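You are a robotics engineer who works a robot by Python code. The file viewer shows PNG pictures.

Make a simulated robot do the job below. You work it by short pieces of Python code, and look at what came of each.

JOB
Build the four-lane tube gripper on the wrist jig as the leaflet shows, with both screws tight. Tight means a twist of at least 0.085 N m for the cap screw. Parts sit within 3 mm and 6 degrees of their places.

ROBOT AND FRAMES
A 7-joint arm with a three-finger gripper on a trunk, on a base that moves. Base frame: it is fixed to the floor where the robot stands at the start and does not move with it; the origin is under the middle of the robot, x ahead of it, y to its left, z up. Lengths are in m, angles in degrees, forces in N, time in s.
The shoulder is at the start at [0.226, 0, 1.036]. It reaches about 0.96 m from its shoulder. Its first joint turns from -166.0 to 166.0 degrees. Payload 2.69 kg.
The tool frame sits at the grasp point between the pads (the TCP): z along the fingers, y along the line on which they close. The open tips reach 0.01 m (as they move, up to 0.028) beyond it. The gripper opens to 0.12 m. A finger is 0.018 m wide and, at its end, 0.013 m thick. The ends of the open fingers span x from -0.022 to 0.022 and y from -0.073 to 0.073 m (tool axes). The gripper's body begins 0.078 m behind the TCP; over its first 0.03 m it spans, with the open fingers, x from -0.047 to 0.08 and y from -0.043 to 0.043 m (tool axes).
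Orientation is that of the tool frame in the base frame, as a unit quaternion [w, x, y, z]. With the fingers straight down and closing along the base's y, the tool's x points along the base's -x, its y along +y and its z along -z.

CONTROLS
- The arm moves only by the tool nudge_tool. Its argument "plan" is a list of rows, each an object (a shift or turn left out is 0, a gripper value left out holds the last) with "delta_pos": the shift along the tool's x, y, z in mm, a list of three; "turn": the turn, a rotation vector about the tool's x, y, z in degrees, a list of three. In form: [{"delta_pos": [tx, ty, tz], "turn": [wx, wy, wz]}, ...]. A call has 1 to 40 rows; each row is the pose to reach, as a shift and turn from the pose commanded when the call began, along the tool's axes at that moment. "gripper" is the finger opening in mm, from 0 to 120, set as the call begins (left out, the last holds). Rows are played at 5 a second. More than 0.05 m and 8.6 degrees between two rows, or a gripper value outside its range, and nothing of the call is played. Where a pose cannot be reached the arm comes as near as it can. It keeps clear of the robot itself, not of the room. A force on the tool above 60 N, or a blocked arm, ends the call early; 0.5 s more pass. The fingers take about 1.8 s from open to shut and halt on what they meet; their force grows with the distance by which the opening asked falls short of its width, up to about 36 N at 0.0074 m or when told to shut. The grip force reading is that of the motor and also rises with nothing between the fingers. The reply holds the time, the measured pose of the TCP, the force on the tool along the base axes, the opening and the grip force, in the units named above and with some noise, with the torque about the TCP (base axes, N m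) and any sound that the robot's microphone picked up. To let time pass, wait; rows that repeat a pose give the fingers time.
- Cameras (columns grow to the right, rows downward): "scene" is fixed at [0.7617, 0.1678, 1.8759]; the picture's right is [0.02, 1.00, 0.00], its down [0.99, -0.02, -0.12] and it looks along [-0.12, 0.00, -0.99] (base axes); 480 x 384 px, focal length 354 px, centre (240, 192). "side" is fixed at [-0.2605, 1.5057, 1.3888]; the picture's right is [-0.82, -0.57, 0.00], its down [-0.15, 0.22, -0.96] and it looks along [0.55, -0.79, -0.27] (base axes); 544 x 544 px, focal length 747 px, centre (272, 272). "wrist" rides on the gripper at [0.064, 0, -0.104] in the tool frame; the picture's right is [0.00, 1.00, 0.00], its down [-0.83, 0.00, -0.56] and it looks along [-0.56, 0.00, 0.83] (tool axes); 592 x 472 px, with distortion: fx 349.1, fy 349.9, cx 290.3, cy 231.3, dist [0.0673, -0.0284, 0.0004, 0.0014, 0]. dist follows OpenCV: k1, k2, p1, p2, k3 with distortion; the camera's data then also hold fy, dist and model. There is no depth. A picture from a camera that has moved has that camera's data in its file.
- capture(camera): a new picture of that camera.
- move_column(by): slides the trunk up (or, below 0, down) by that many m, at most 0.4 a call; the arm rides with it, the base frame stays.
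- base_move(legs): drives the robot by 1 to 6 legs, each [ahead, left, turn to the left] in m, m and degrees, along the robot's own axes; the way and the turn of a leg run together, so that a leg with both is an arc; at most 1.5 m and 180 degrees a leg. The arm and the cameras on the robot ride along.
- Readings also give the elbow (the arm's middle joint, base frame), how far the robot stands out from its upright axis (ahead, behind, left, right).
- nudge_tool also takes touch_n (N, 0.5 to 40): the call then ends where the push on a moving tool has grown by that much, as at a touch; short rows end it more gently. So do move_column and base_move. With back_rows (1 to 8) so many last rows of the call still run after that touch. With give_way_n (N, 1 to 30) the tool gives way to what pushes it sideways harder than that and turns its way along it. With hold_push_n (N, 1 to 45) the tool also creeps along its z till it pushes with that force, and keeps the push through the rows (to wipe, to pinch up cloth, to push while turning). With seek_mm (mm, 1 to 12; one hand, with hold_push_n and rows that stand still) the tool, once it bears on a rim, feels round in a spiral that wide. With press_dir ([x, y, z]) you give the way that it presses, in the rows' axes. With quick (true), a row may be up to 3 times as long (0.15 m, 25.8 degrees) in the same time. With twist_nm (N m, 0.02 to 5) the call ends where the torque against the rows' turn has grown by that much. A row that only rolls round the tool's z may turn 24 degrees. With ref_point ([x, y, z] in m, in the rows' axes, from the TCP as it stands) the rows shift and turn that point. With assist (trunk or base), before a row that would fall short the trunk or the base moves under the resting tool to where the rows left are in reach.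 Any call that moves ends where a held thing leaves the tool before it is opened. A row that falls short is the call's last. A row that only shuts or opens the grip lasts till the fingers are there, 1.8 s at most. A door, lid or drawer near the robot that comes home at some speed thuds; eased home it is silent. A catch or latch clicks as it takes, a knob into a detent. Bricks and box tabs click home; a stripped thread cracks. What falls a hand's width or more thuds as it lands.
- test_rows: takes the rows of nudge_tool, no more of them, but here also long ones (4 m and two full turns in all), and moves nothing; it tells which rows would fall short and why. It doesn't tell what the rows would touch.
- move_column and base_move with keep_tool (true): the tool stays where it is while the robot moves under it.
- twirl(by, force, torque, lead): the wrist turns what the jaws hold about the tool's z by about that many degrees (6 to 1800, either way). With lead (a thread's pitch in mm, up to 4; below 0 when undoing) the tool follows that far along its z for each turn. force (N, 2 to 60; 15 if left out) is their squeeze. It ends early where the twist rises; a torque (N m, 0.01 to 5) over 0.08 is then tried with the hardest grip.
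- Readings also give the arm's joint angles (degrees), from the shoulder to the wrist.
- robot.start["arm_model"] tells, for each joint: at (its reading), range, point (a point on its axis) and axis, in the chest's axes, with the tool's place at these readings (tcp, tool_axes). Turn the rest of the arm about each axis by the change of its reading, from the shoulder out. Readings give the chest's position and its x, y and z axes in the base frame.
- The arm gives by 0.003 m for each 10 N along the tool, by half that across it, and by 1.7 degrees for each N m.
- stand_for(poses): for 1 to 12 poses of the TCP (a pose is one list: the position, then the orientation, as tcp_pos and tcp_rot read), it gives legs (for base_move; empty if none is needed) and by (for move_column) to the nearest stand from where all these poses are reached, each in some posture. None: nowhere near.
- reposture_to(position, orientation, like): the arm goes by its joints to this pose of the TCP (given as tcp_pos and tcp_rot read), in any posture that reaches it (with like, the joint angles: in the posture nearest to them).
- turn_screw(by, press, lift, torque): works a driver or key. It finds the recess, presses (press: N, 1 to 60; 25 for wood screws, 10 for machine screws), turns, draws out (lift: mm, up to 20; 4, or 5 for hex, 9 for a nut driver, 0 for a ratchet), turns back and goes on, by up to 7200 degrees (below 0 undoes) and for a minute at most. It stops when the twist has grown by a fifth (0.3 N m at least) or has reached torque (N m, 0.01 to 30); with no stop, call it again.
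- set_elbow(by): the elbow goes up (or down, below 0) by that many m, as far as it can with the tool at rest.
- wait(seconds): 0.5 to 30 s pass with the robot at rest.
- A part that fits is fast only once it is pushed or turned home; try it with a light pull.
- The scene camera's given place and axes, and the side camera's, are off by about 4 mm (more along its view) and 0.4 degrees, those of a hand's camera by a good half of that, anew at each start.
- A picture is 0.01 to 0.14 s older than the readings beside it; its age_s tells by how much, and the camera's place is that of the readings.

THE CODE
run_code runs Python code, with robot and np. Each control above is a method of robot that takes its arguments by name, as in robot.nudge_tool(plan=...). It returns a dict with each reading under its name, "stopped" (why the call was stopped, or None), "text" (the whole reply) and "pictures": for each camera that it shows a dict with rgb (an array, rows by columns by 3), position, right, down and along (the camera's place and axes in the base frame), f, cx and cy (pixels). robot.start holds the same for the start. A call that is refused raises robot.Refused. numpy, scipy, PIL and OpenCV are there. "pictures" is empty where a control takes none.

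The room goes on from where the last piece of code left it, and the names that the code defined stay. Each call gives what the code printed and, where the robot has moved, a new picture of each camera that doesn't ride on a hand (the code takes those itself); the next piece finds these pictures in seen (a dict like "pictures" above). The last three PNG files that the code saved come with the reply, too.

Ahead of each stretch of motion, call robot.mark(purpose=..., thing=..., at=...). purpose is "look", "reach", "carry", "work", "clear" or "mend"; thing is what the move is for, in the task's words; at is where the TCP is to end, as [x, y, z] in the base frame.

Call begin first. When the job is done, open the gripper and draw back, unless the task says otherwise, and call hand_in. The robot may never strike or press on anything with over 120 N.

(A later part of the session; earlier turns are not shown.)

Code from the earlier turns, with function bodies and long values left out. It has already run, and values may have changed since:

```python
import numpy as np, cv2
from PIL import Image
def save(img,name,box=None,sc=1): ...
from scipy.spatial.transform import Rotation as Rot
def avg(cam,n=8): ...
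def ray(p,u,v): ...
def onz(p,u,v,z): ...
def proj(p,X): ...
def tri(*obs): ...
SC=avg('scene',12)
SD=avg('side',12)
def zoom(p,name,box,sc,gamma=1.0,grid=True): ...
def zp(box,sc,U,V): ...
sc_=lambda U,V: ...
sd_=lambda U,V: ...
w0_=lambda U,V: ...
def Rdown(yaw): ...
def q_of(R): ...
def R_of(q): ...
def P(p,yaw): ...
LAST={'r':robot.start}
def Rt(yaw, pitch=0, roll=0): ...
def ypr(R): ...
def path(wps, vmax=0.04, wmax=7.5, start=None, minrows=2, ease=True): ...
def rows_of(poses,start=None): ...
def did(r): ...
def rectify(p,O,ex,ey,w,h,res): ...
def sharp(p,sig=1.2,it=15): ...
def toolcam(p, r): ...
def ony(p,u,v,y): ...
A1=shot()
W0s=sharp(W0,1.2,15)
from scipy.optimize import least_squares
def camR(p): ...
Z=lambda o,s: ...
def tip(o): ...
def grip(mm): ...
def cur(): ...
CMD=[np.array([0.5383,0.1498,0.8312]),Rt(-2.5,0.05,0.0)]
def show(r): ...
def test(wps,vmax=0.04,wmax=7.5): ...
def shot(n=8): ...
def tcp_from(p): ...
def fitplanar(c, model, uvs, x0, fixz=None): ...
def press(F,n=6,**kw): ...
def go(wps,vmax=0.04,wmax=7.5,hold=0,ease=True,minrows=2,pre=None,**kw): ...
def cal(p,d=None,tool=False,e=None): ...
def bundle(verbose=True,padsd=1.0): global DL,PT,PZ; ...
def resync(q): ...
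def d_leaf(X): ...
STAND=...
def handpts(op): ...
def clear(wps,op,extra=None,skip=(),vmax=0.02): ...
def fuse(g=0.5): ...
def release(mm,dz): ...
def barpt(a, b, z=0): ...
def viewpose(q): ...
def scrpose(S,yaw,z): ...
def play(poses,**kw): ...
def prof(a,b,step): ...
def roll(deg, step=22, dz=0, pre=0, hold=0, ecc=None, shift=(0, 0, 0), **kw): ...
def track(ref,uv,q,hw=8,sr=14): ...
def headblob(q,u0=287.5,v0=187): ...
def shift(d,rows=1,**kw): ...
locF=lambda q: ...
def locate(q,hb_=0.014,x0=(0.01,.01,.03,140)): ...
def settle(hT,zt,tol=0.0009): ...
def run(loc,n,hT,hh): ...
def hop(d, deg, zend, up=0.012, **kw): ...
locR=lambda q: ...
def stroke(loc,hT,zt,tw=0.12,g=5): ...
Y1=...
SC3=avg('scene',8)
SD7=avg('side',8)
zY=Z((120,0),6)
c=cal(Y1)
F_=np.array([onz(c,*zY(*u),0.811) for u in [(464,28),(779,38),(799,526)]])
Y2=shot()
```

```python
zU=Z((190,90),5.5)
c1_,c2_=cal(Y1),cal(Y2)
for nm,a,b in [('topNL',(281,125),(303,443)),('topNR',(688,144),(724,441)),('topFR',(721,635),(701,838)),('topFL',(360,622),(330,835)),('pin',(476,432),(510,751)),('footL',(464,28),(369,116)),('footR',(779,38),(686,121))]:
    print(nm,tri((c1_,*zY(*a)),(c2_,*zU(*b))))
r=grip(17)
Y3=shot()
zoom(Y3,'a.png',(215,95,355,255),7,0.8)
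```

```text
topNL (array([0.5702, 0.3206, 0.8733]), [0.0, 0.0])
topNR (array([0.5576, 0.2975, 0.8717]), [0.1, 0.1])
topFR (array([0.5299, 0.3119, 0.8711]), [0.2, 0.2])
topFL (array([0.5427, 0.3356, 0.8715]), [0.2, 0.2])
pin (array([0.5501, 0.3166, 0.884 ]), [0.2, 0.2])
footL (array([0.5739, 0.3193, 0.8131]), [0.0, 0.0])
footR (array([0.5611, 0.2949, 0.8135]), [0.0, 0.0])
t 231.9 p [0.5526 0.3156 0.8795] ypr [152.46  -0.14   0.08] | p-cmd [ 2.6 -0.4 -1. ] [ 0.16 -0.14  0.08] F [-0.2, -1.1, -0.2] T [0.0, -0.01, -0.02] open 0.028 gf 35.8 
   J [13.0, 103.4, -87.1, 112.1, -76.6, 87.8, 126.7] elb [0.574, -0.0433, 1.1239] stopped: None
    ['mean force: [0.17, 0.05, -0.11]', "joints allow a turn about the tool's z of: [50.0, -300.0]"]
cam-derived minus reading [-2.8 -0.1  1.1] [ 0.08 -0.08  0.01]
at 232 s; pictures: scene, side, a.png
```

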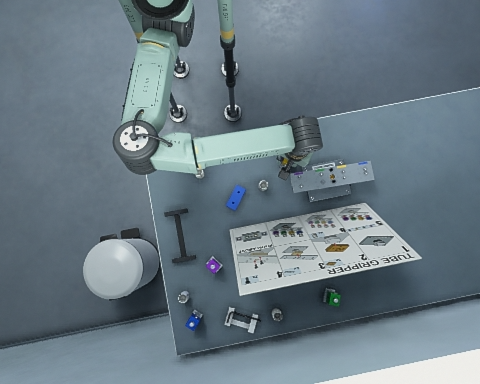

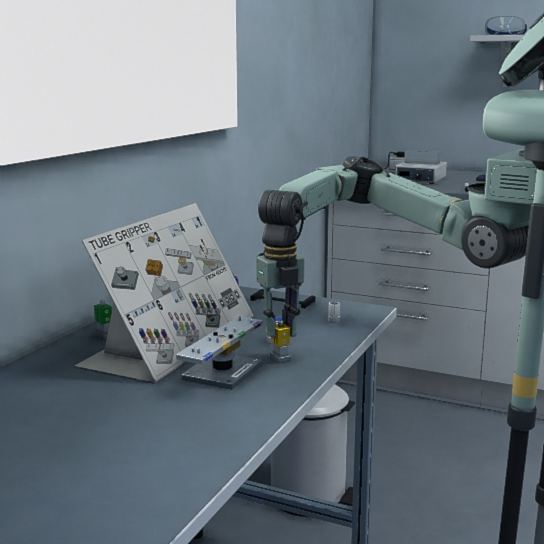

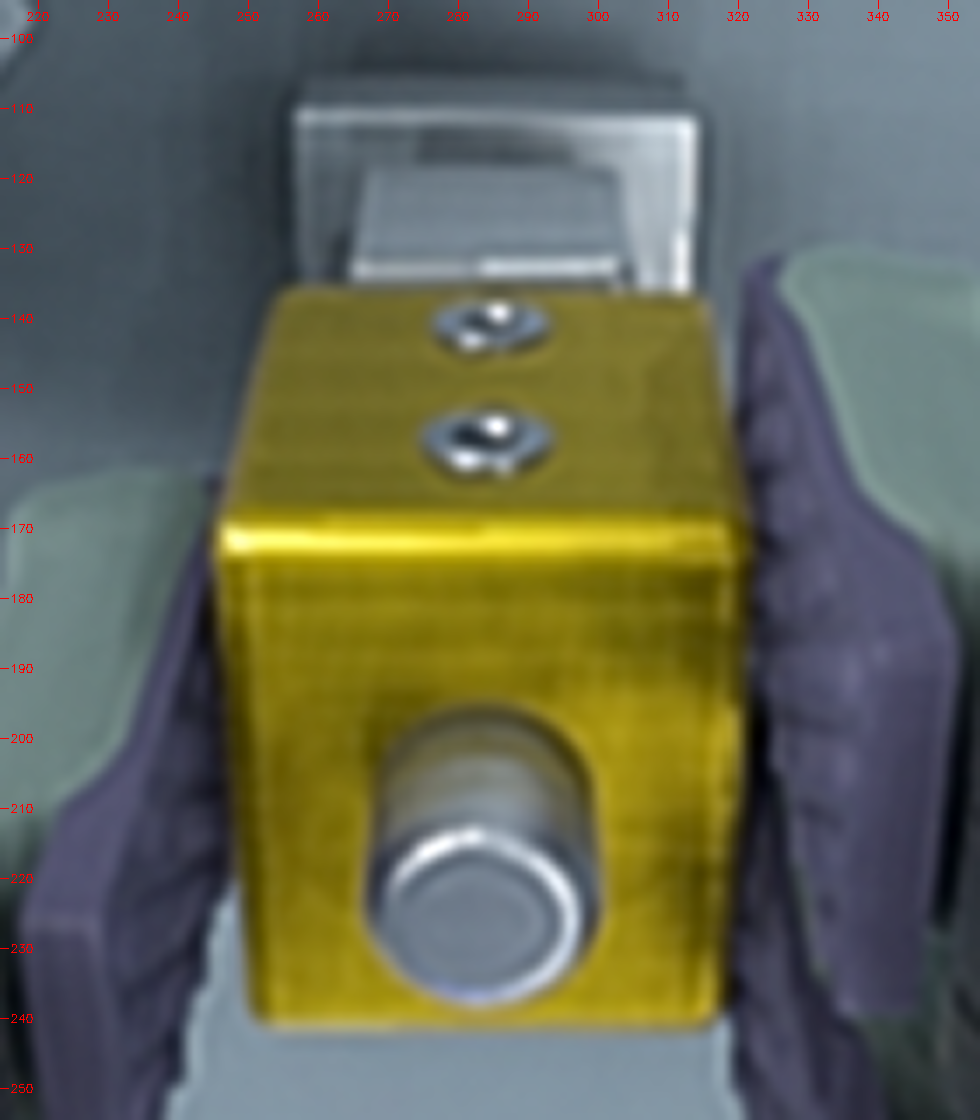

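```python
zV=Z((215,95),7);tc=cal(Y3,tool=True)
UM=np.array([(0.02,-0.014,-0.0123),(0.02,0.014,-0.0123),(0.0157,-0.0134,-0.0715),(0.0157,0.0134,-0.0715),(-0.0157,0.0134,-0.0715),(-0.0157,-0.0134,-0.0715),(0,0,-0.0832)])
UuvY=[zV(294,109),zV(699,116),zV(216,528),zV(751,528),zV(725,1033),zV(250,1029),zV(484,921)]
def fit6(c,model,uvs,x0,rs=1.0):
    model=np.array(model,float);uvs=np.array(uvs,float)
    s=least_squares(lambda x:np.r_[((proj(c,x[:3]+Rot.from_rotvec(x[3:],degrees=True).apply(model))-uvs)/0.5).ravel(),x[3:5]/rs],x0,x_scale=[.001]*3+[1]*3)
    return s.x,float(np.sqrt(np.mean(s.fun[:-2]**2)))*0.5
hu,e=fit6(tc,UM,UuvY,[0,0,.079,0,0,0],0.5);print(hu,e)
BAR=np.array([0.605,0.438,0.8742,98.6])
yaw=BAR[3]-270
pY=barpt(0.0316,0)-Rt(yaw)@hu[:3];print(pY,yaw)
upts=np.array([(x,y,z) for x in(-.02,.02) for y in(-.014,.014) for z in(0.079,0.05)])
p0=CMD[0].copy()
w=[(p0+[0,0,0.05],-207),(p0+[0.006,0.015,0.10],-202),(pY+[-0.012,-0.04,0.04],-178),(pY+[0,0,0.015],yaw)]
clear(w,0.028,upts,skip=('yellow',))
poses,_=path(w,0.005,2,start=tuple(CMD))
Rb=Rot.from_euler('z',BAR[3],degrees=True).as_matrix()
def barclear(poses,pts):
    X=np.vstack([p+pts@R.T for p,R in poses]);L=(X-BAR[:3])@Rb
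    d=np.linalg.norm(np.maximum(np.abs(L-[0,0,0.0])-[0.118,0.028,0.009],0),axis=1);return d
print('bar clearance',barclear(poses[:-8],upts).min())
if test(w):
    robot.mark(purpose='carry',thing='yellow unit',at=[float(a) for a in pY])
    r=go(w,vmax=0.03)
    fuse()
    Y4=shot()
    zoom(Y4,'a.png',(100,30,470,270),4,0.8)
    zoom(avg('side',8),'b.png',(165,280,275,385),9,0.7)
```

```text
[-0.0013 -0.0002  0.0814  0.1304  0.2916 -0.1066] 0.41871621468769726
[0.6016 0.4693 0.9556] -171.4
{'leaf': 0.106, 'zmin': 0.809, 'c2': 0.066}
bar clearance 0.01696437082529536
10 rows: every row is in reach
t 234.5 p [0.6021 0.4706 0.9693] ypr [-171.28    0.03    0.34] | p-cmd [ 0.5  1.3 -1.3] [0.12 0.03 0.34] F [0.4, -0.4, -1.4] T [0.0, -0.03, -0.04] open 0.028 gf 36.1 
   J [-14.3, 105.9, -85.4, 71.5, -76.3, 99.5, 78.7] elb [0.5548, 0.1199, 1.142] stopped: None
    ["joints allow a turn about the tool's z of: [100.0, -250.0]"]
fused by [-0.3  0.3 -0.6] -> [0.6013 0.4696 0.97  ] [-171.34    0.      0.08]
cam-derived minus reading [-2.1 -1.3  0.1] [ 0.25 -0.02 -0.03]
at 235 s; pictures: scene, side, a.png, b.png
```

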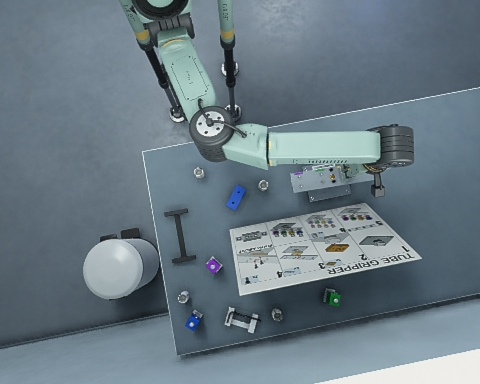

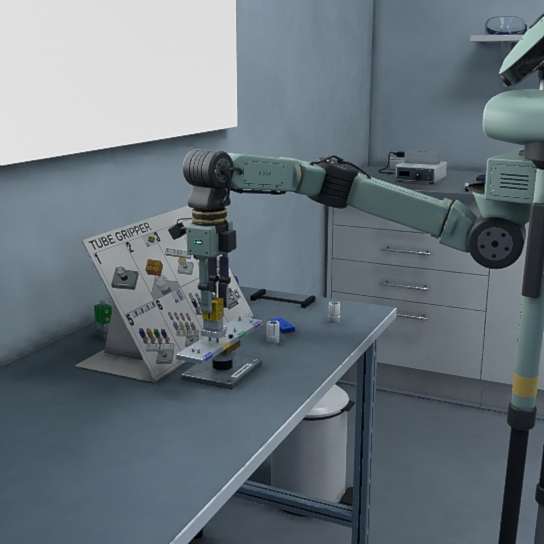

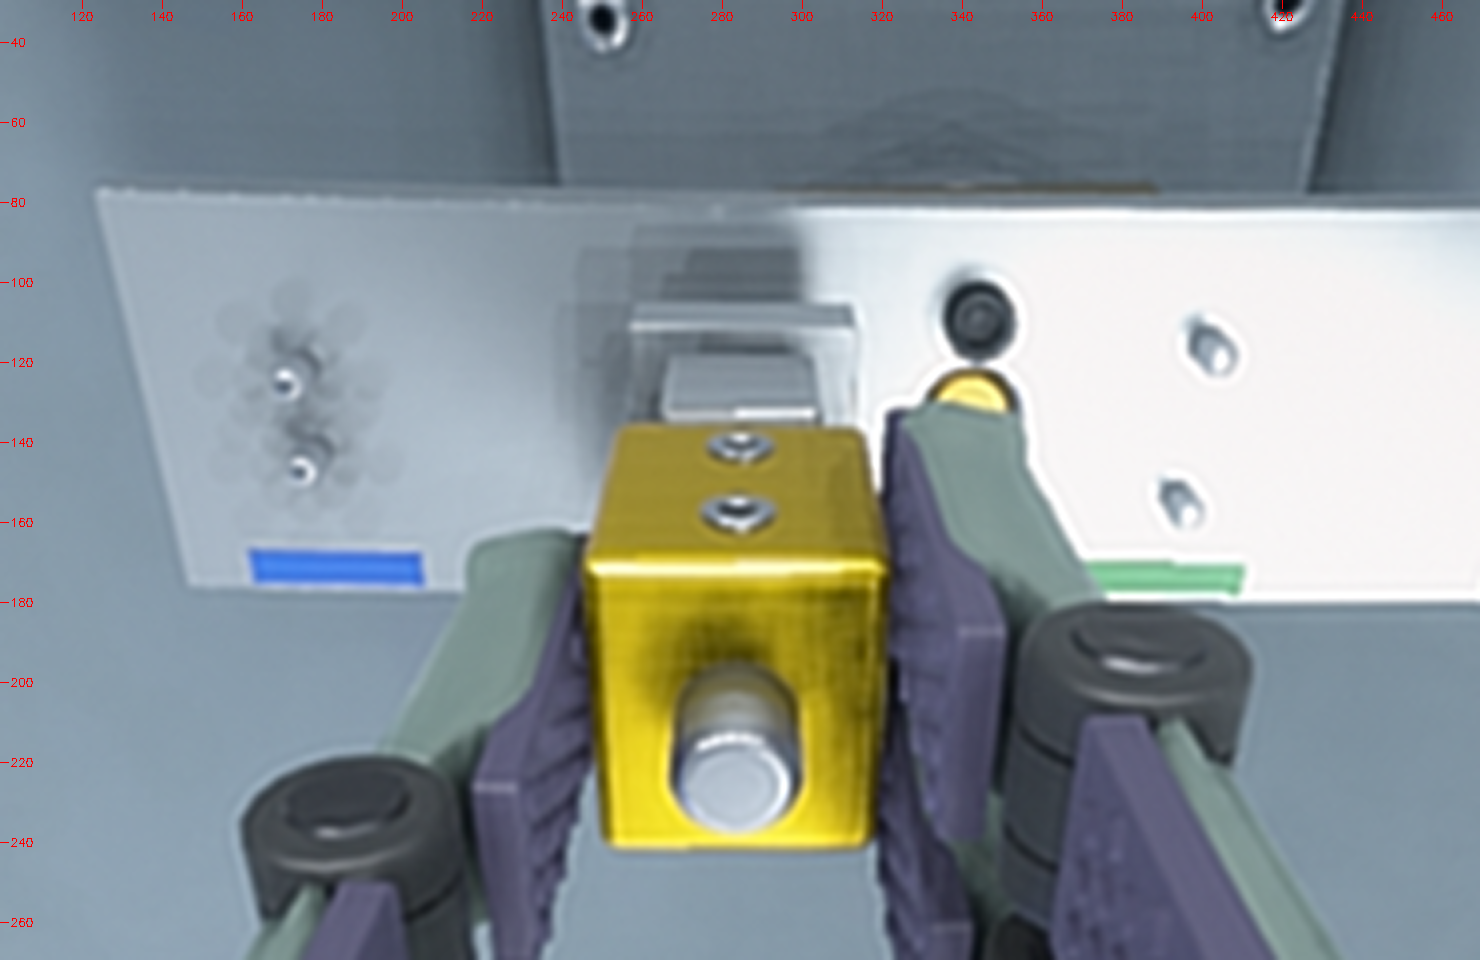

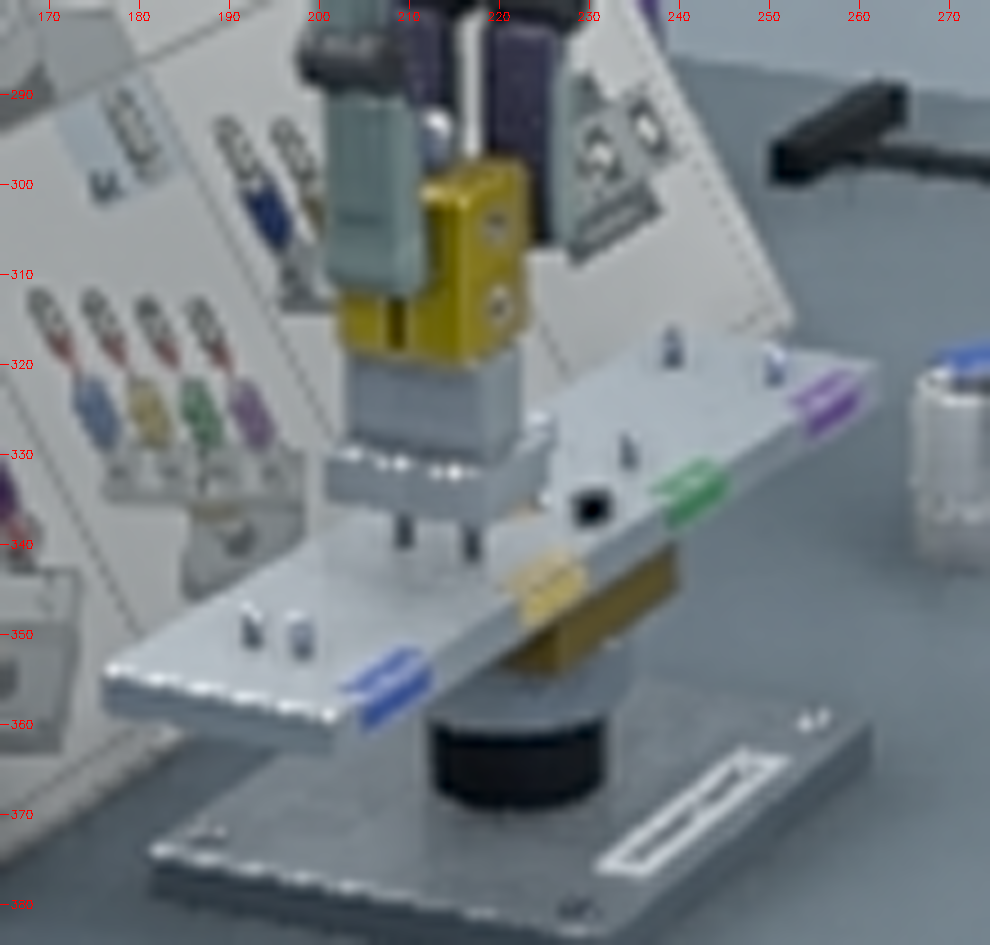

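```python
zW4=Z((100,30),4)
LAN={'blue':0.0948,'yellow':0.0316,'green':-0.0316,'purple':-0.0948}
m=[(.0948,.0062,-.008),(.0948,-.0062,-.008),(-.0316,.0111,-.008),(-.0316,-.0111,-.008),(.118,.028,0),(.118,-.028,0),(.1078,-.0216,0),(.0818,-.0216,0),(.0818,-.027,0),(.1078,-.027,0),(-.0446,-.0216,0)]
u=[(285,383),(301,470),(1218,358),(1185,512),(96,192),(187,585),(247,549),(421,552),(426,585),(252,582),(1245,564)]
xb,e=fit6(tc,m,[zW4(*a) for a in u],[0,0.03,.096,0,0,-90],0.3);print(xb,e)
lane=xb[:3]+Rot.from_rotvec(xb[3:],degrees=True).apply([0.0316,0,0]);print('lane',lane)
xb2,e=fitplanar(tc,m,[zW4(*a) for a in u],[0,0.03,.096,-90]);print(xb2,e,xb2[:3]+Rot.from_euler('z',xb2[3],degrees=True).apply([0.0316,0,0]))
tr=[track(Y3,a,Y4,6,6) for a in UuvY];print([( (t_[0]-a).round(1),round(float(t_[1]),2)) for t_,a in zip(tr,UuvY)])
print('foot bottom edge',onz(tc,*zW4(740,303),hu[2]),'foot top edge',onz(tc,*zW4(743,325),hu[2]-0.0123),onz(tc,*zW4(629,325),hu[2]-0.0123),onz(tc,*zW4(858,326),hu[2]-0.0123))
```

```text
[ -0.0017   0.0318   0.0959   0.1741  -0.0902 -89.6251] 0.3677791888620577
lane [-0.0015  0.0002  0.0959]
[ -0.0017   0.0318   0.0958 -89.6449] 0.37459347682337285 [-0.0015  0.0002  0.0958]
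[(array([ 0.3, -0.4]), 0.84), (array([-2.1,  0.8]), 0.23), (array([ 0.5, -0.1]), 0.91), (array([ 0.5, -0. ]), 0.93), (array([-0.3,  0.1]), 0.96), (array([-0.6, -0.3]), 0.83), (array([ 5.5, -2. ]), 0.49)]
foot bottom edge [ 0.0179 -0.0008  0.0814] foot top edge [ 0.0185 -0.0003  0.0691] [ 0.0183 -0.0141  0.0691] [0.0184 0.0136 0.0691]
at 235 s; pictures: none, as the robot has not moved
```

```python
def insert(lane,foot,dyaw,over=0.008,F=9):
    p0,R0=CMD;yaw=LAST['yaw']-dyaw
    d=lane-foot;p=p0+R0@np.array([d[0],d[1],0]);R=R0@Rot.from_euler('z',dyaw,degrees=True).as_matrix()
    n=int(np.ceil((d[2]+over)/0.003));poses=[(p+R0@np.array([0,0,0.0015]),R)]+[(p+R0@np.array([0,0,z]),R) for z in np.linspace(0.0035,d[2]+over,n)]
    r=robot.nudge_tool(plan=rows_of(poses,(p0,R0)),touch_n=F);LAST['r']=r;LAST['yaw']=yaw
    z=cur()[0][2]
    CMD[:]=[np.r_[p[:2],z] if r['stopped'] else poses[-1][0],R]
    print('went down',round((p0[2]-z)*1000,1),'of',round(d[2]*1000,1));return did(r)
r=insert(lane,np.array([-0.0015,-0.0003,0.0814]),0.4)
Y5=shot()
zoom(Y5,'a.png',(100,30,470,270),4,0.8)
zoom(avg('side',8),'b.png',(165,280,275,385),9,0.7)
```

```text
went down 14.0 of 14.5
t 236.9 p [0.6019 0.4695 0.956 ] ypr [-171.74   -0.2     0.36] | p-cmd [0.5 0.4 0. ] [ 0.   -0.21  0.28] F [0.2, -0.6, -2.7] T [0.02, -0.13, 0.0] open 0.028 gf 36.4 
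   J [-13.7, 105.0, -86.1, 72.9, -76.9, 98.2, 79.7] elb [0.5561, 0.1149, 1.1313] stopped: stopped in row 9: the force on the tool changed by as much as was asked; the commanded pose now lies on the row's line, as far along as the tool got
    ["joints allow a turn about the tool's z of: [100.0, -250.0]", 'heard: snap', "stopped in row 9: the force on the tool changed by as much as was asked; the commanded pose now lies on the row's line, as far along as the tool got"]
cam-derived minus reading [-2.  -0.5  0.2] [ 0.22 -0.02 -0.08]
at 237 s; pictures: scene, side, a.png, b.png
```

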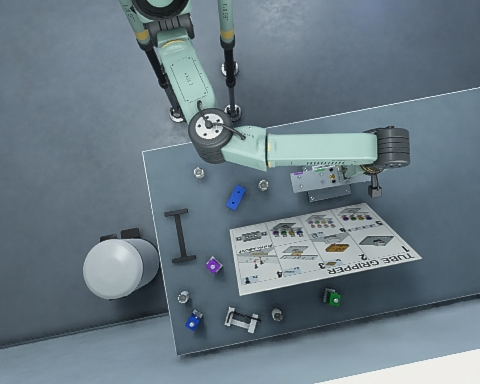

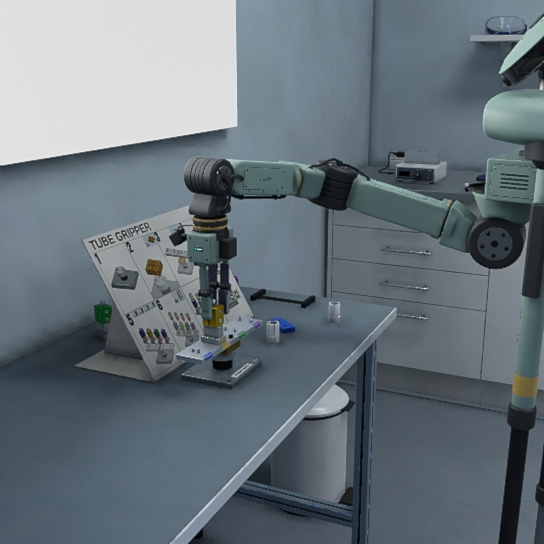

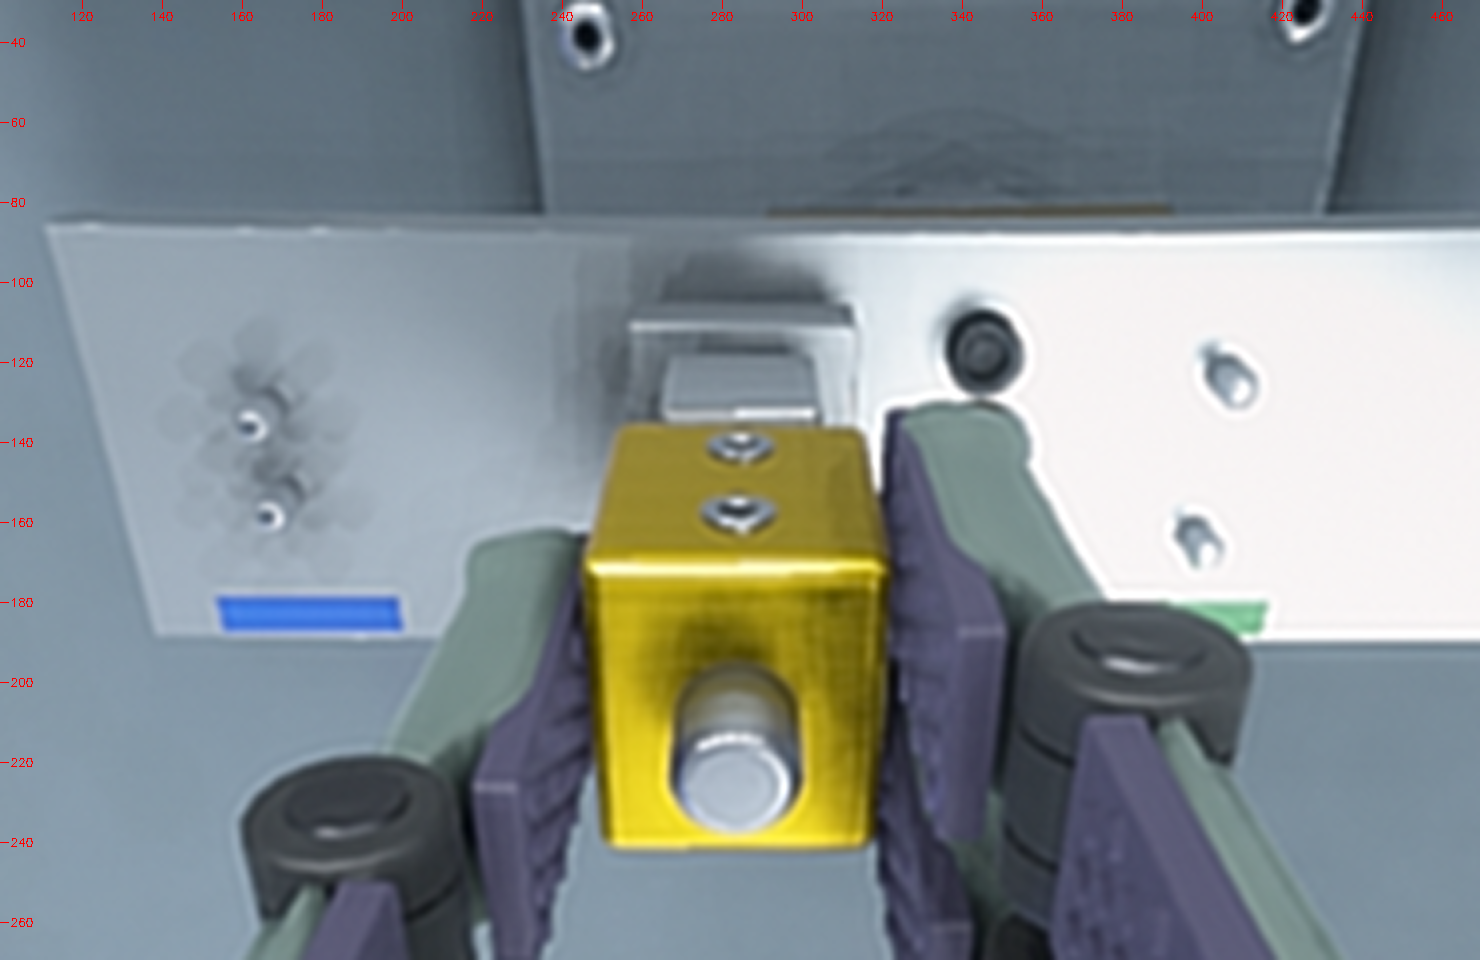

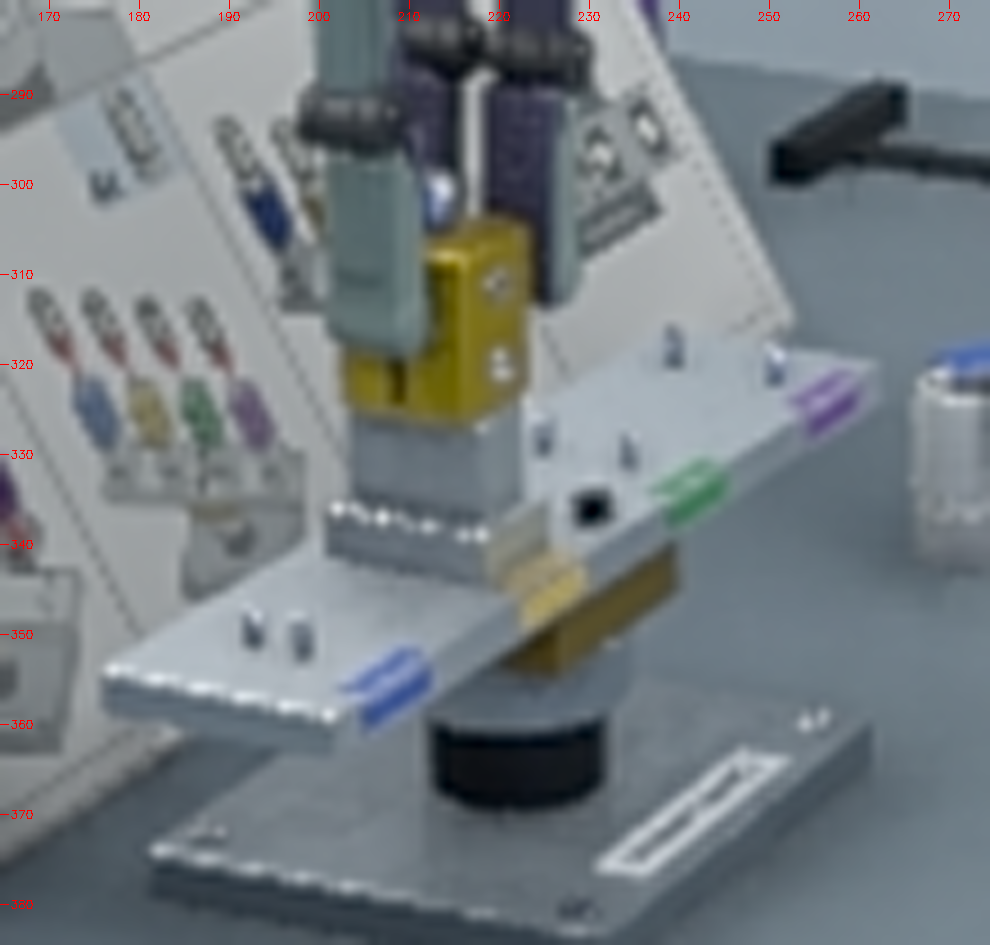

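```python
robot.mark(purpose='work',thing='yellow unit',at=[0.6014,0.469,0.955])
r=robot.nudge_tool(plan=[{'delta_pos':[0,0,0]}]*10,hold_push_n=34);LAST['r']=r;did(r)
Y6=shot(4)
zoom(Y6,'a.png',(100,30,470,270),3,0.8)
zoom(avg('side',8),'b.png',(165,280,275,385),9,0.7)
```

```text
t 239.0 p [0.6019 0.4695 0.9558] ypr [-171.74   -0.69   -0.06] | p-cmd [ 0.5  0.4 -0.2] [-0.   -0.7  -0.15] F [3.9, 0.9, 31.6] T [-0.11, -0.08, -0.01] open 0.028 gf 36.1 
   J [-13.7, 104.8, -86.2, 73.2, -77.4, 97.7, 79.9] elb [0.5508, 0.1152, 1.1307] stopped: None
    ['mean force: [2.73, 0.36, 25.31]', "joints allow a turn about the tool's z of: [90.0, -250.0]"]
cam-derived minus reading [-2.4  0.8 -1. ] [ 0.13 -0.04 -0.01]
at 239 s; pictures: scene, side, a.png, b.png
```

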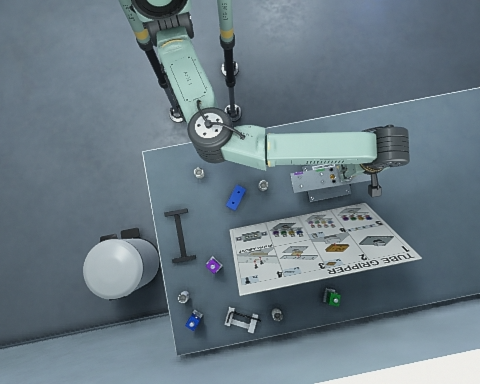

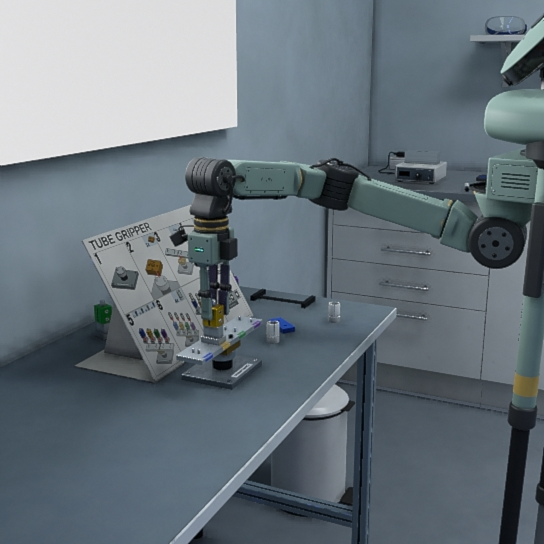

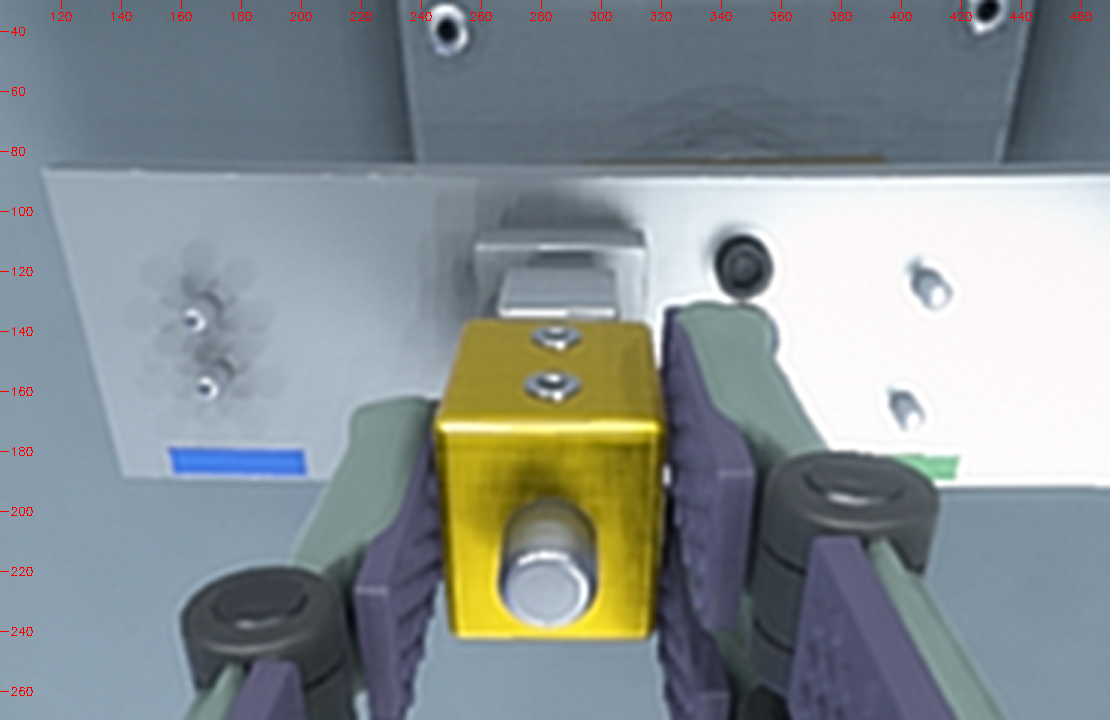

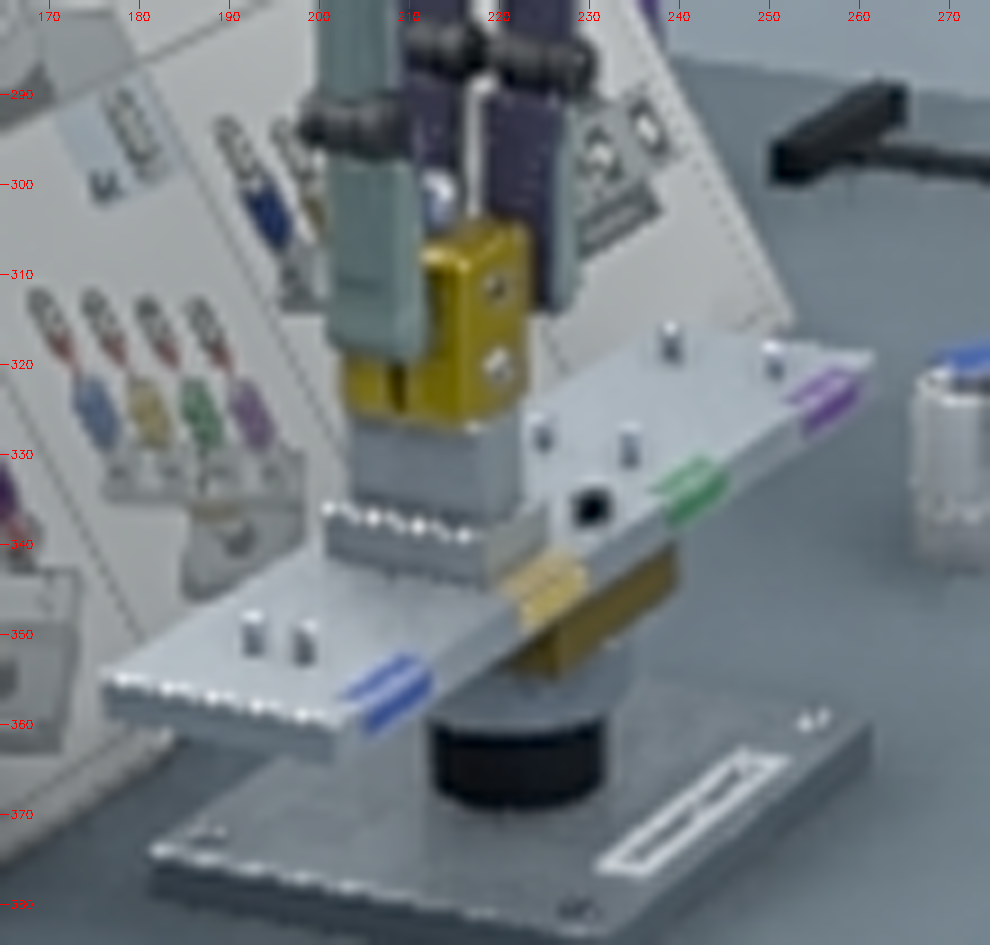

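```python
r=robot.nudge_tool(plan=[{'delta_pos':[0,0,0]}]*7,hold_push_n=1);LAST['r']=r;did(r)
robot.mark(purpose='clear',thing='yellow unit',at=[0.601,0.469,1.0])
r=grip(44)
fuse(0.6)
zoom(W0s,'a.png',(405,280,470,352),12,0.8)
zoom(SC3,'b.png',(195,248,232,283),22,0.8)
```

```text
t 240.6 p [0.6029 0.4708 0.9559] ypr [-171.74   -0.23    0.02] | p-cmd [ 1.5  1.7 -0.1] [ 0.   -0.23 -0.07] F [0.1, 0.3, -0.5] T [0.17, -0.09, -0.02] open 0.028 gf 35.9 
   J [-13.6, 105.0, -86.1, 73.1, -76.9, 97.9, 79.8] elb [0.5541, 0.1174, 1.1336] stopped: None
    ['mean force: [1.05, 0.81, 5.89]', "joints allow a turn about the tool's z of: [100.0, -250.0]"]
t 241.4 p [0.6021 0.4692 0.9549] ypr [-171.74   -0.23    0.02] | p-cmd [ 0.7  0.1 -1.1] [ 0.   -0.23 -0.07] F [-0.2, -0.3, 0.2] T [-0.01, -0.02, -0.01] open 0.0443 gf 0.2 
   J [-13.5, 104.9, -86.2, 73.3, -76.9, 97.8, 79.9] elb [0.557, 0.1164, 1.1336] stopped: None
    ['mean force: [0.46, 0.17, -0.01]', "joints allow a turn about the tool's z of: [100.0, -250.0]"]
fused by [-0.7 -0.1 -0.7] -> [0.6007 0.469  0.9553] [-171.69   -0.06    0.05]
at 241 s; pictures: scene, side, a.png, b.png
```

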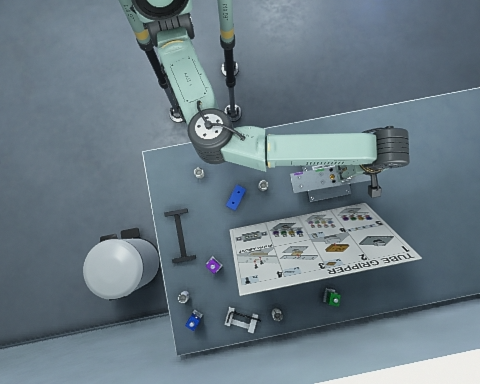

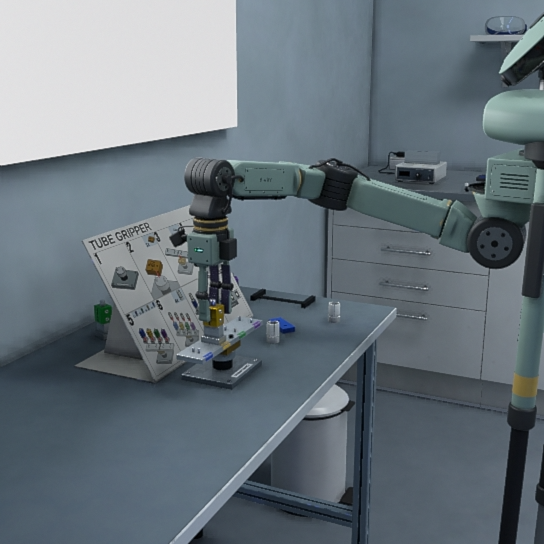

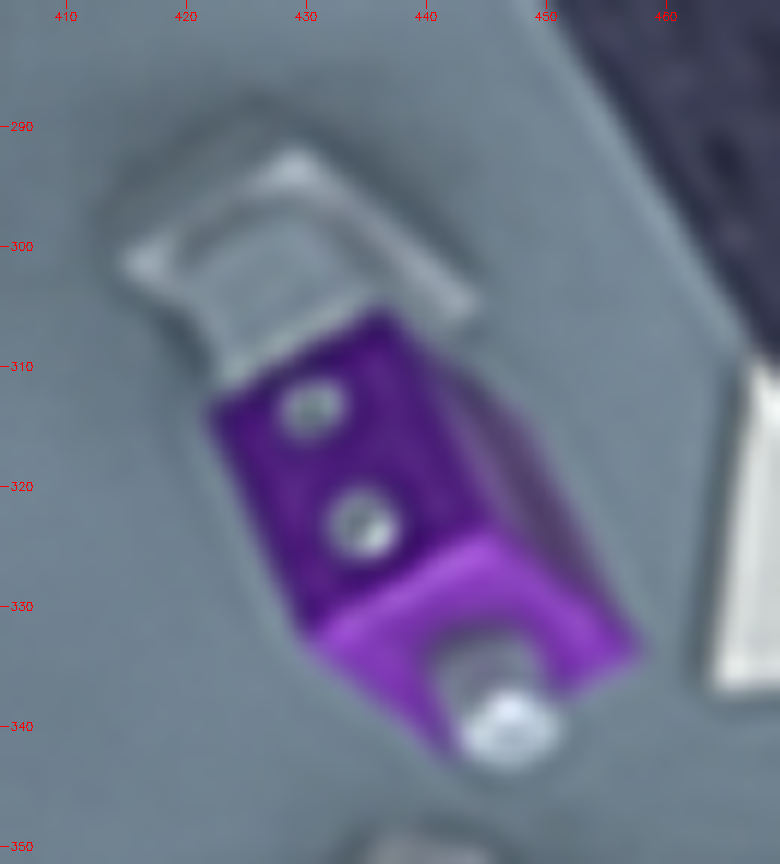

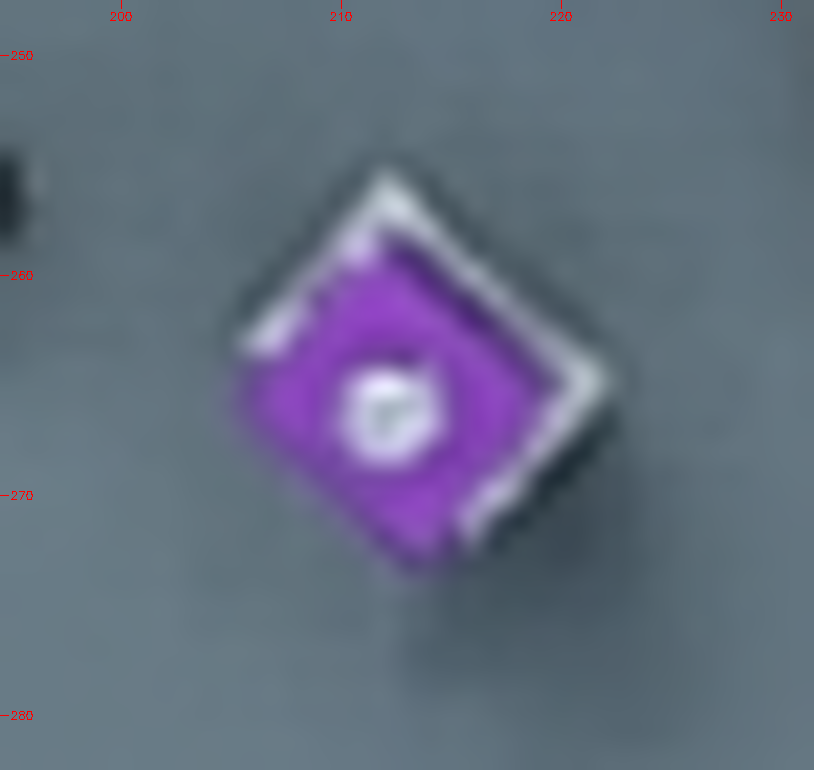

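```python
def refine(p,pairs):
    X=np.array([a for a,_ in pairs]);U=np.array([b for _,b in pairs]);C0=camR(p)
    def mk(x):
        q=dict(p);q['position']=np.array(p['position'])+x[:3];q['right'],q['down'],q['along']=(Rot.from_rotvec(x[3:]).as_matrix()@C0).T;return q
    s=least_squares(lambda x:np.r_[((proj(mk(x),X)-U)/0.4).ravel(),x[:3]/0.005,x[3:]/0.007],np.zeros(6),x_scale=0.001)
    print(s.x[:3]*1000,np.degrees(s.x[3:]),(s.fun[:-6]*0.4).round(1));return mk(s.x)
zs=Z((130,120),5)
JG=np.array([0.6047,0.4364,0.8603]);ju=np.array([np.cos(np.radians(99.95)),np.sin(np.radians(99.95)),0])
SCc=refine(SC,[(PT['adBig'],zs(512,167)),(PT['adSmall'],zs(510,225)),(PT['adFar'],zs(479,196)),(PT['barHole'],zs(246,578)),(PT['barFar'],zs(280,571)),(PT['barC1'],zs(260,374)),(PT['barC2'],zs(166,391)),(PT['scr1'],zs(543,358)),(PT['scr2'],zs(516,412)),(JG+0.018*ju,(336.3,176)),(JG-0.018*ju,(324.3,178.4)),(np.array([0.5501,0.3166,0.884]),zp((130,120),4.6,736,175)),(np.array([0.7654,-0.0085,0.8233])+Rot.from_euler('z',9.9,degrees=True).apply([.118,.028,0]),zs(328,768)),(np.array([0.7654,-0.0085,0.8233])+Rot.from_euler('z',9.9,degrees=True).apply([.118,-.028,0]),zs(232,787))])
zd=Z((170,270),6)
SDc=refine(SD,[(JG+0.018*ju,zd(287,458)),(JG-0.018*ju,zd(338,421)),(PT['scr1'],zd(694,311)),(PT['scr2'],zd(649,281)),(PT['adBoss'],zd(947,342)),(PT['barHole'],zd(680,129)),(np.array([0.5501,0.3166,0.884]),zp((160,270),6,720,305))])
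zl=Z((70,195),6)
LTL=tri((SCc,*sc_(1166,592)[1:]),(SDc,*zl(72,276)));LTR=tri((SCc,*zs(548,879)),(SDc,*zl(757,46)));LBL=tri((SCc,*sc_(943,372)[1:]),(SDc,*zl(512,1120)));LBR=tri((SCc,*zs(498,549)),(SDc,*zl(1100,718)))
print(LTL,LTR,LBL,LBR,onz(cal(A1),279.5,371.5,0.804),sep='\n')
for nm,uv,z in [('purple',(212.2,266.3),0.884),('blue',zs(309,1022),0.884),('green',zs(1029,902),0.884),('c1',zs(344,262),0.847),('c2',zs(668,326),0.847),('c3',zs(263,891),0.847),('c4',zs(740,977),0.847)]: print(nm,onz(SCc,*uv,z))
q=avg('side',8);a=zoom(q,'a.png',(130,130,400,350),5.5,0.7)
p,R=CMD
for X in [(x,y,z) for x in(-.047,.047) for y in(-.043,.043) for z in(-.078,-.15)]+[(0,0,-0.235),(0.064,0,-.104)]:
    u=proj(SDc,p+R@np.array(X))[0];cv2.circle(a,(int((u[0]-130+.5)*5.5),int((u[1]-130+.5)*5.5)),4,(255,0,0),-1)
Image.fromarray(a).save('a.png')
```

```text
[-0.682   1.2225 -1.5204] [ 0.1709 -0.1197  0.3788] [ 0.   0.2  0.1  0.2 -0.1  0.1  0.1 -0.2 -0.1 -0.1 -0.  -0.1 -0.  -0.1 -0.   0.1 -0.1 -0.  -0.  -0.1 -0.1 -0.2  0.1 -0.1 -0.1  0.2  0.2  0.1]
[-1.3123 -8.9305  2.3025] [0.1719 0.1885 0.1557] [-0.  -0.   0.4  0.1 -0.1 -0.4  0.1  0.1 -0.5  0.2 -0.2  0.5  0.3 -0.4]
(array([0.8233, 0.5807, 1.0631]), [0.2, 0.2])
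(array([0.8987, 0.1667, 1.0661]), [1.1, 1.1])
(array([0.6753, 0.554 , 0.8038]), [0.6, 0.6])
(array([0.7504, 0.1395, 0.8065]), [0.2, 0.2])
[0.7474 0.1395 0.804 ]
purple [0.8519 0.0941 0.884 ]
blue [1.0041 0.0368 0.884 ]
green [0.9471 0.429  0.884 ]
c1 [0.5817 0.0521 0.847 ]
c2 [0.6224 0.2419 0.847 ]
c3 [0.9412 0.0058 0.847 ]
c4 [0.9925 0.2742 0.847 ]
at 241 s; pictures: a.png
```

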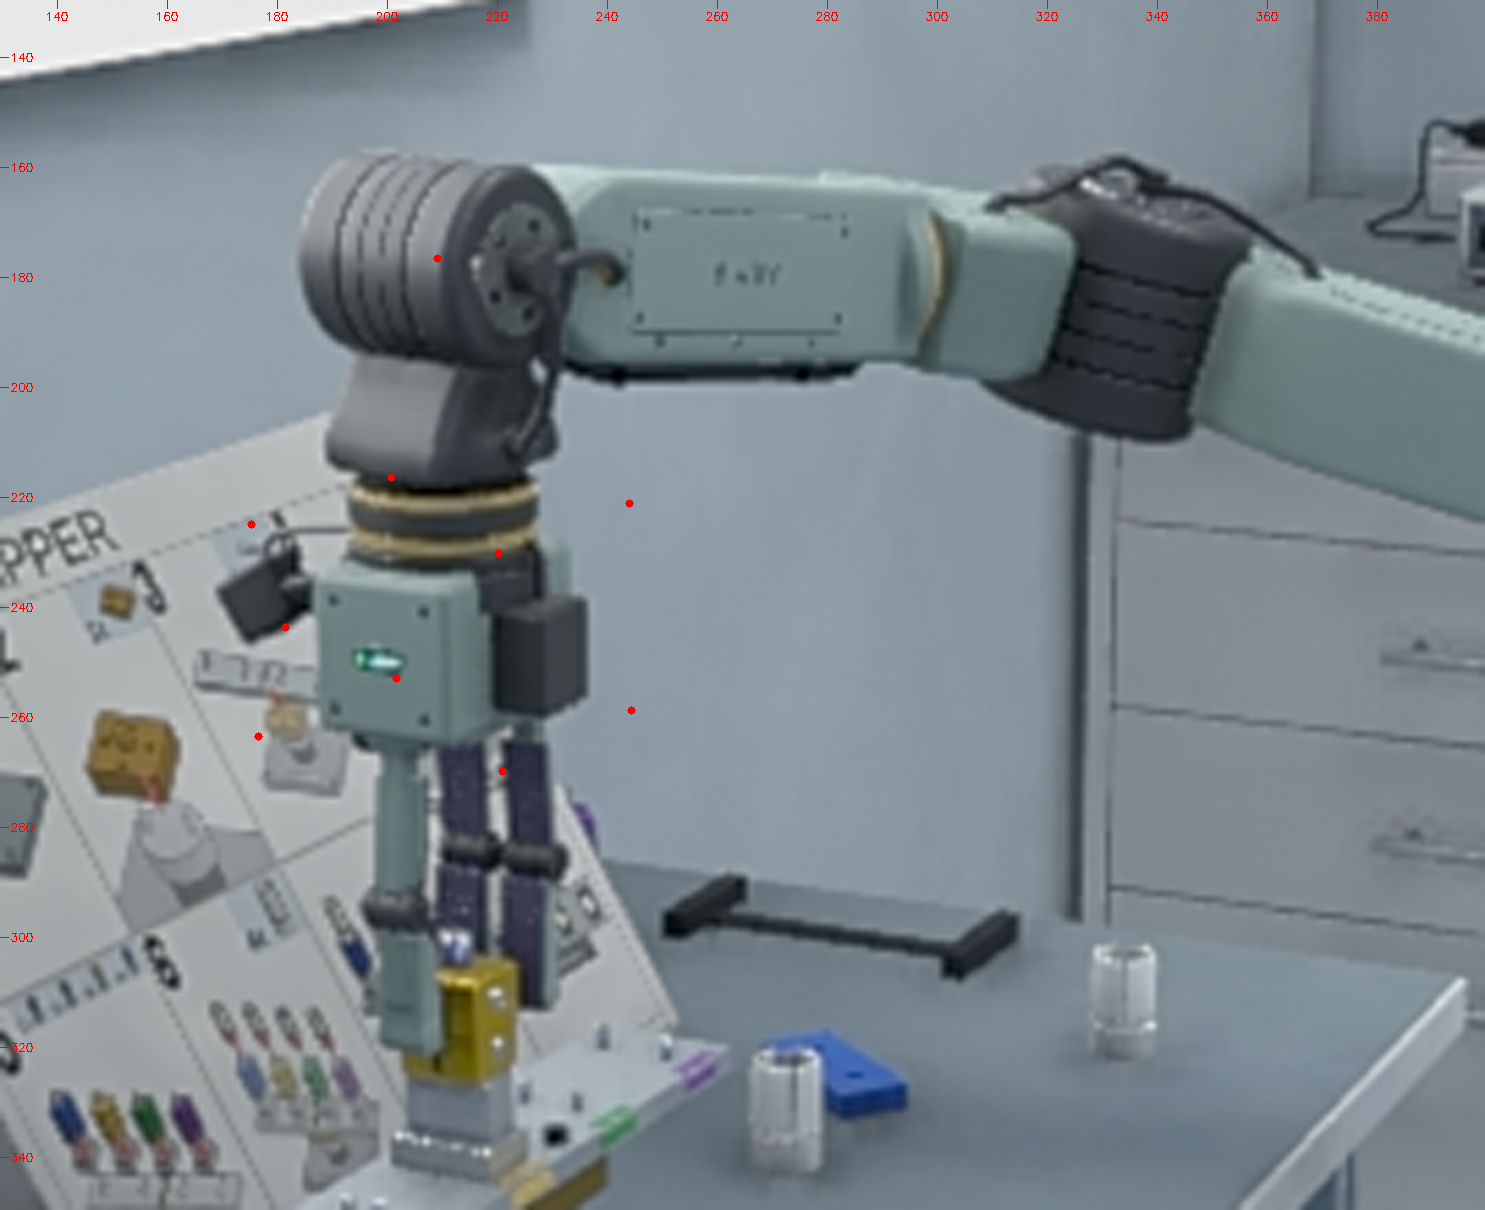

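```python
LB=np.array([0.749,0.1393,0.804]);Lu=np.array([-0.0752,0.4145,0]);Lu/=np.linalg.norm(Lu);Lv=LTR[0]-LB;LH=np.linalg.norm(Lv);Lv/=LH
def d_leaf(X):
    X=np.atleast_2d(X)-LB;a=np.clip(X@Lu,0,0.4215);b=np.clip(X@Lv,0,LH)
    return np.linalg.norm(X-a[:,None]*Lu-b[:,None]*Lv,axis=1)
def box(xs,ys,zs_,h=0.008):
    g=[np.linspace(a,b,int(np.ceil((b-a)/h))+1) for a,b in(xs,ys,zs_)]
    G=np.stack(np.meshgrid(*g,indexing='ij'),-1);m=np.ones(G.shape[:3],bool);m[1:-1,1:-1,1:-1]=False;return G[m]
def handpts(op):
    o=op/2;t_=tip(op)
    return np.vstack([box((-.022,.022),(o,o+.014),(-.02,t_)),box((-.009,.009),(-o-.014,-o),(-.02,t_)),box((-.025,.025),(min(o,.01),max(o+.022,.035)),(-.08,-.015)),box((-.012,.012),(-max(o+.022,.035),-min(o,.01)),(-.08,-.015)),
      box((-.024,.024),(-.044,.044),(-.14,-.078)),box((-.048,-.024),(-.02,.02),(-.125,-.085)),box((.024,.092),(-.016,.016),(-.135,-.095)),
      np.array([(r_*np.cos(a),r_*np.sin(a),z) for a in np.arange(0,6.28,.26) for r_,z in((.034,-.15),(.04,-.165),(.04,-.18),(.052,-.2),(.052,-.22),(.052,-.24),(.052,-.26))])])
STAND.update({'yellow':(0.6003,0.4692,0.958),'purple':(0.852,0.094,0.884),'blue':(1.004,0.037,0.884),'green':(0.947,0.429,0.884),'c1':(0.582,0.052,0.848),'c2':(0.6224,0.242,0.848),'c3':(0.941,0.006,0.848),'c4':(0.9925,0.274,0.848)})
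def clear(wps,op,extra=None,skip=(),vmax=0.01,start=None):
    poses,_=path(wps,vmax,3,start=start or tuple(CMD));pts=handpts(op)
    if extra is not None: pts=np.vstack([pts,extra])
    X=np.stack([p+pts@R.T for p,R in poses]);dl=d_leaf(X.reshape(-1,3)).reshape(X.shape[:2]);i,j=np.unravel_index(dl.argmin(),dl.shape)
    X=X.reshape(-1,3);out={'leaf':dl.min(),'zmin':X[:,2].min()}
    for k,s in STAND.items():
        if k in skip: continue
        d=np.hypot(np.maximum(np.linalg.norm(X[:,:2]-s[:2],axis=1)-(0.013 if k[0]=='c' else 0.02),0),np.maximum(X[:,2]-s[2],0));out[k]=d.min()
    print({k:round(float(v),3) for k,v in out.items() if v<0.06 or k in('leaf','zmin')},'nearest leaf at',poses[i][0].round(3),pts[j].round(3))
PU=np.array([0.852,0.094,0.8805]);f46=np.array([np.cos(np.radians(46)),np.sin(np.radians(46)),0])
view=PU-0.035*f46+[0,0,0.045]
p0=CMD[0].copy()
w=[(p0+[0,0,0.04],-171),((0.615,0.38,1.02),-167),((0.69,0.12,0.99),-147),((0.775,0.05,0.955),-138),(view,-134)]
clear(w,0.044,skip=('yellow',));test(w)
LAST['yaw'],y_=-134,LAST['yaw']
clear([(PU-0.012*f46+[0,0,0.012],-134),(PU,-134)],0.042,skip=('purple',),start=(view,Rt(-134)));LAST['yaw']=y_
```

```text
{'leaf': 0.017, 'zmin': 0.898, 'purple': 0.015} nearest leaf at [0.828 0.069 0.926] [ 0.092 -0.016 -0.102]
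17 rows: every row is in reach
{'leaf': 0.011, 'zmin': 0.853} nearest leaf at [0.835 0.077 0.908] [ 0.092 -0.016 -0.135]
at 241 s; pictures: scene, side
```

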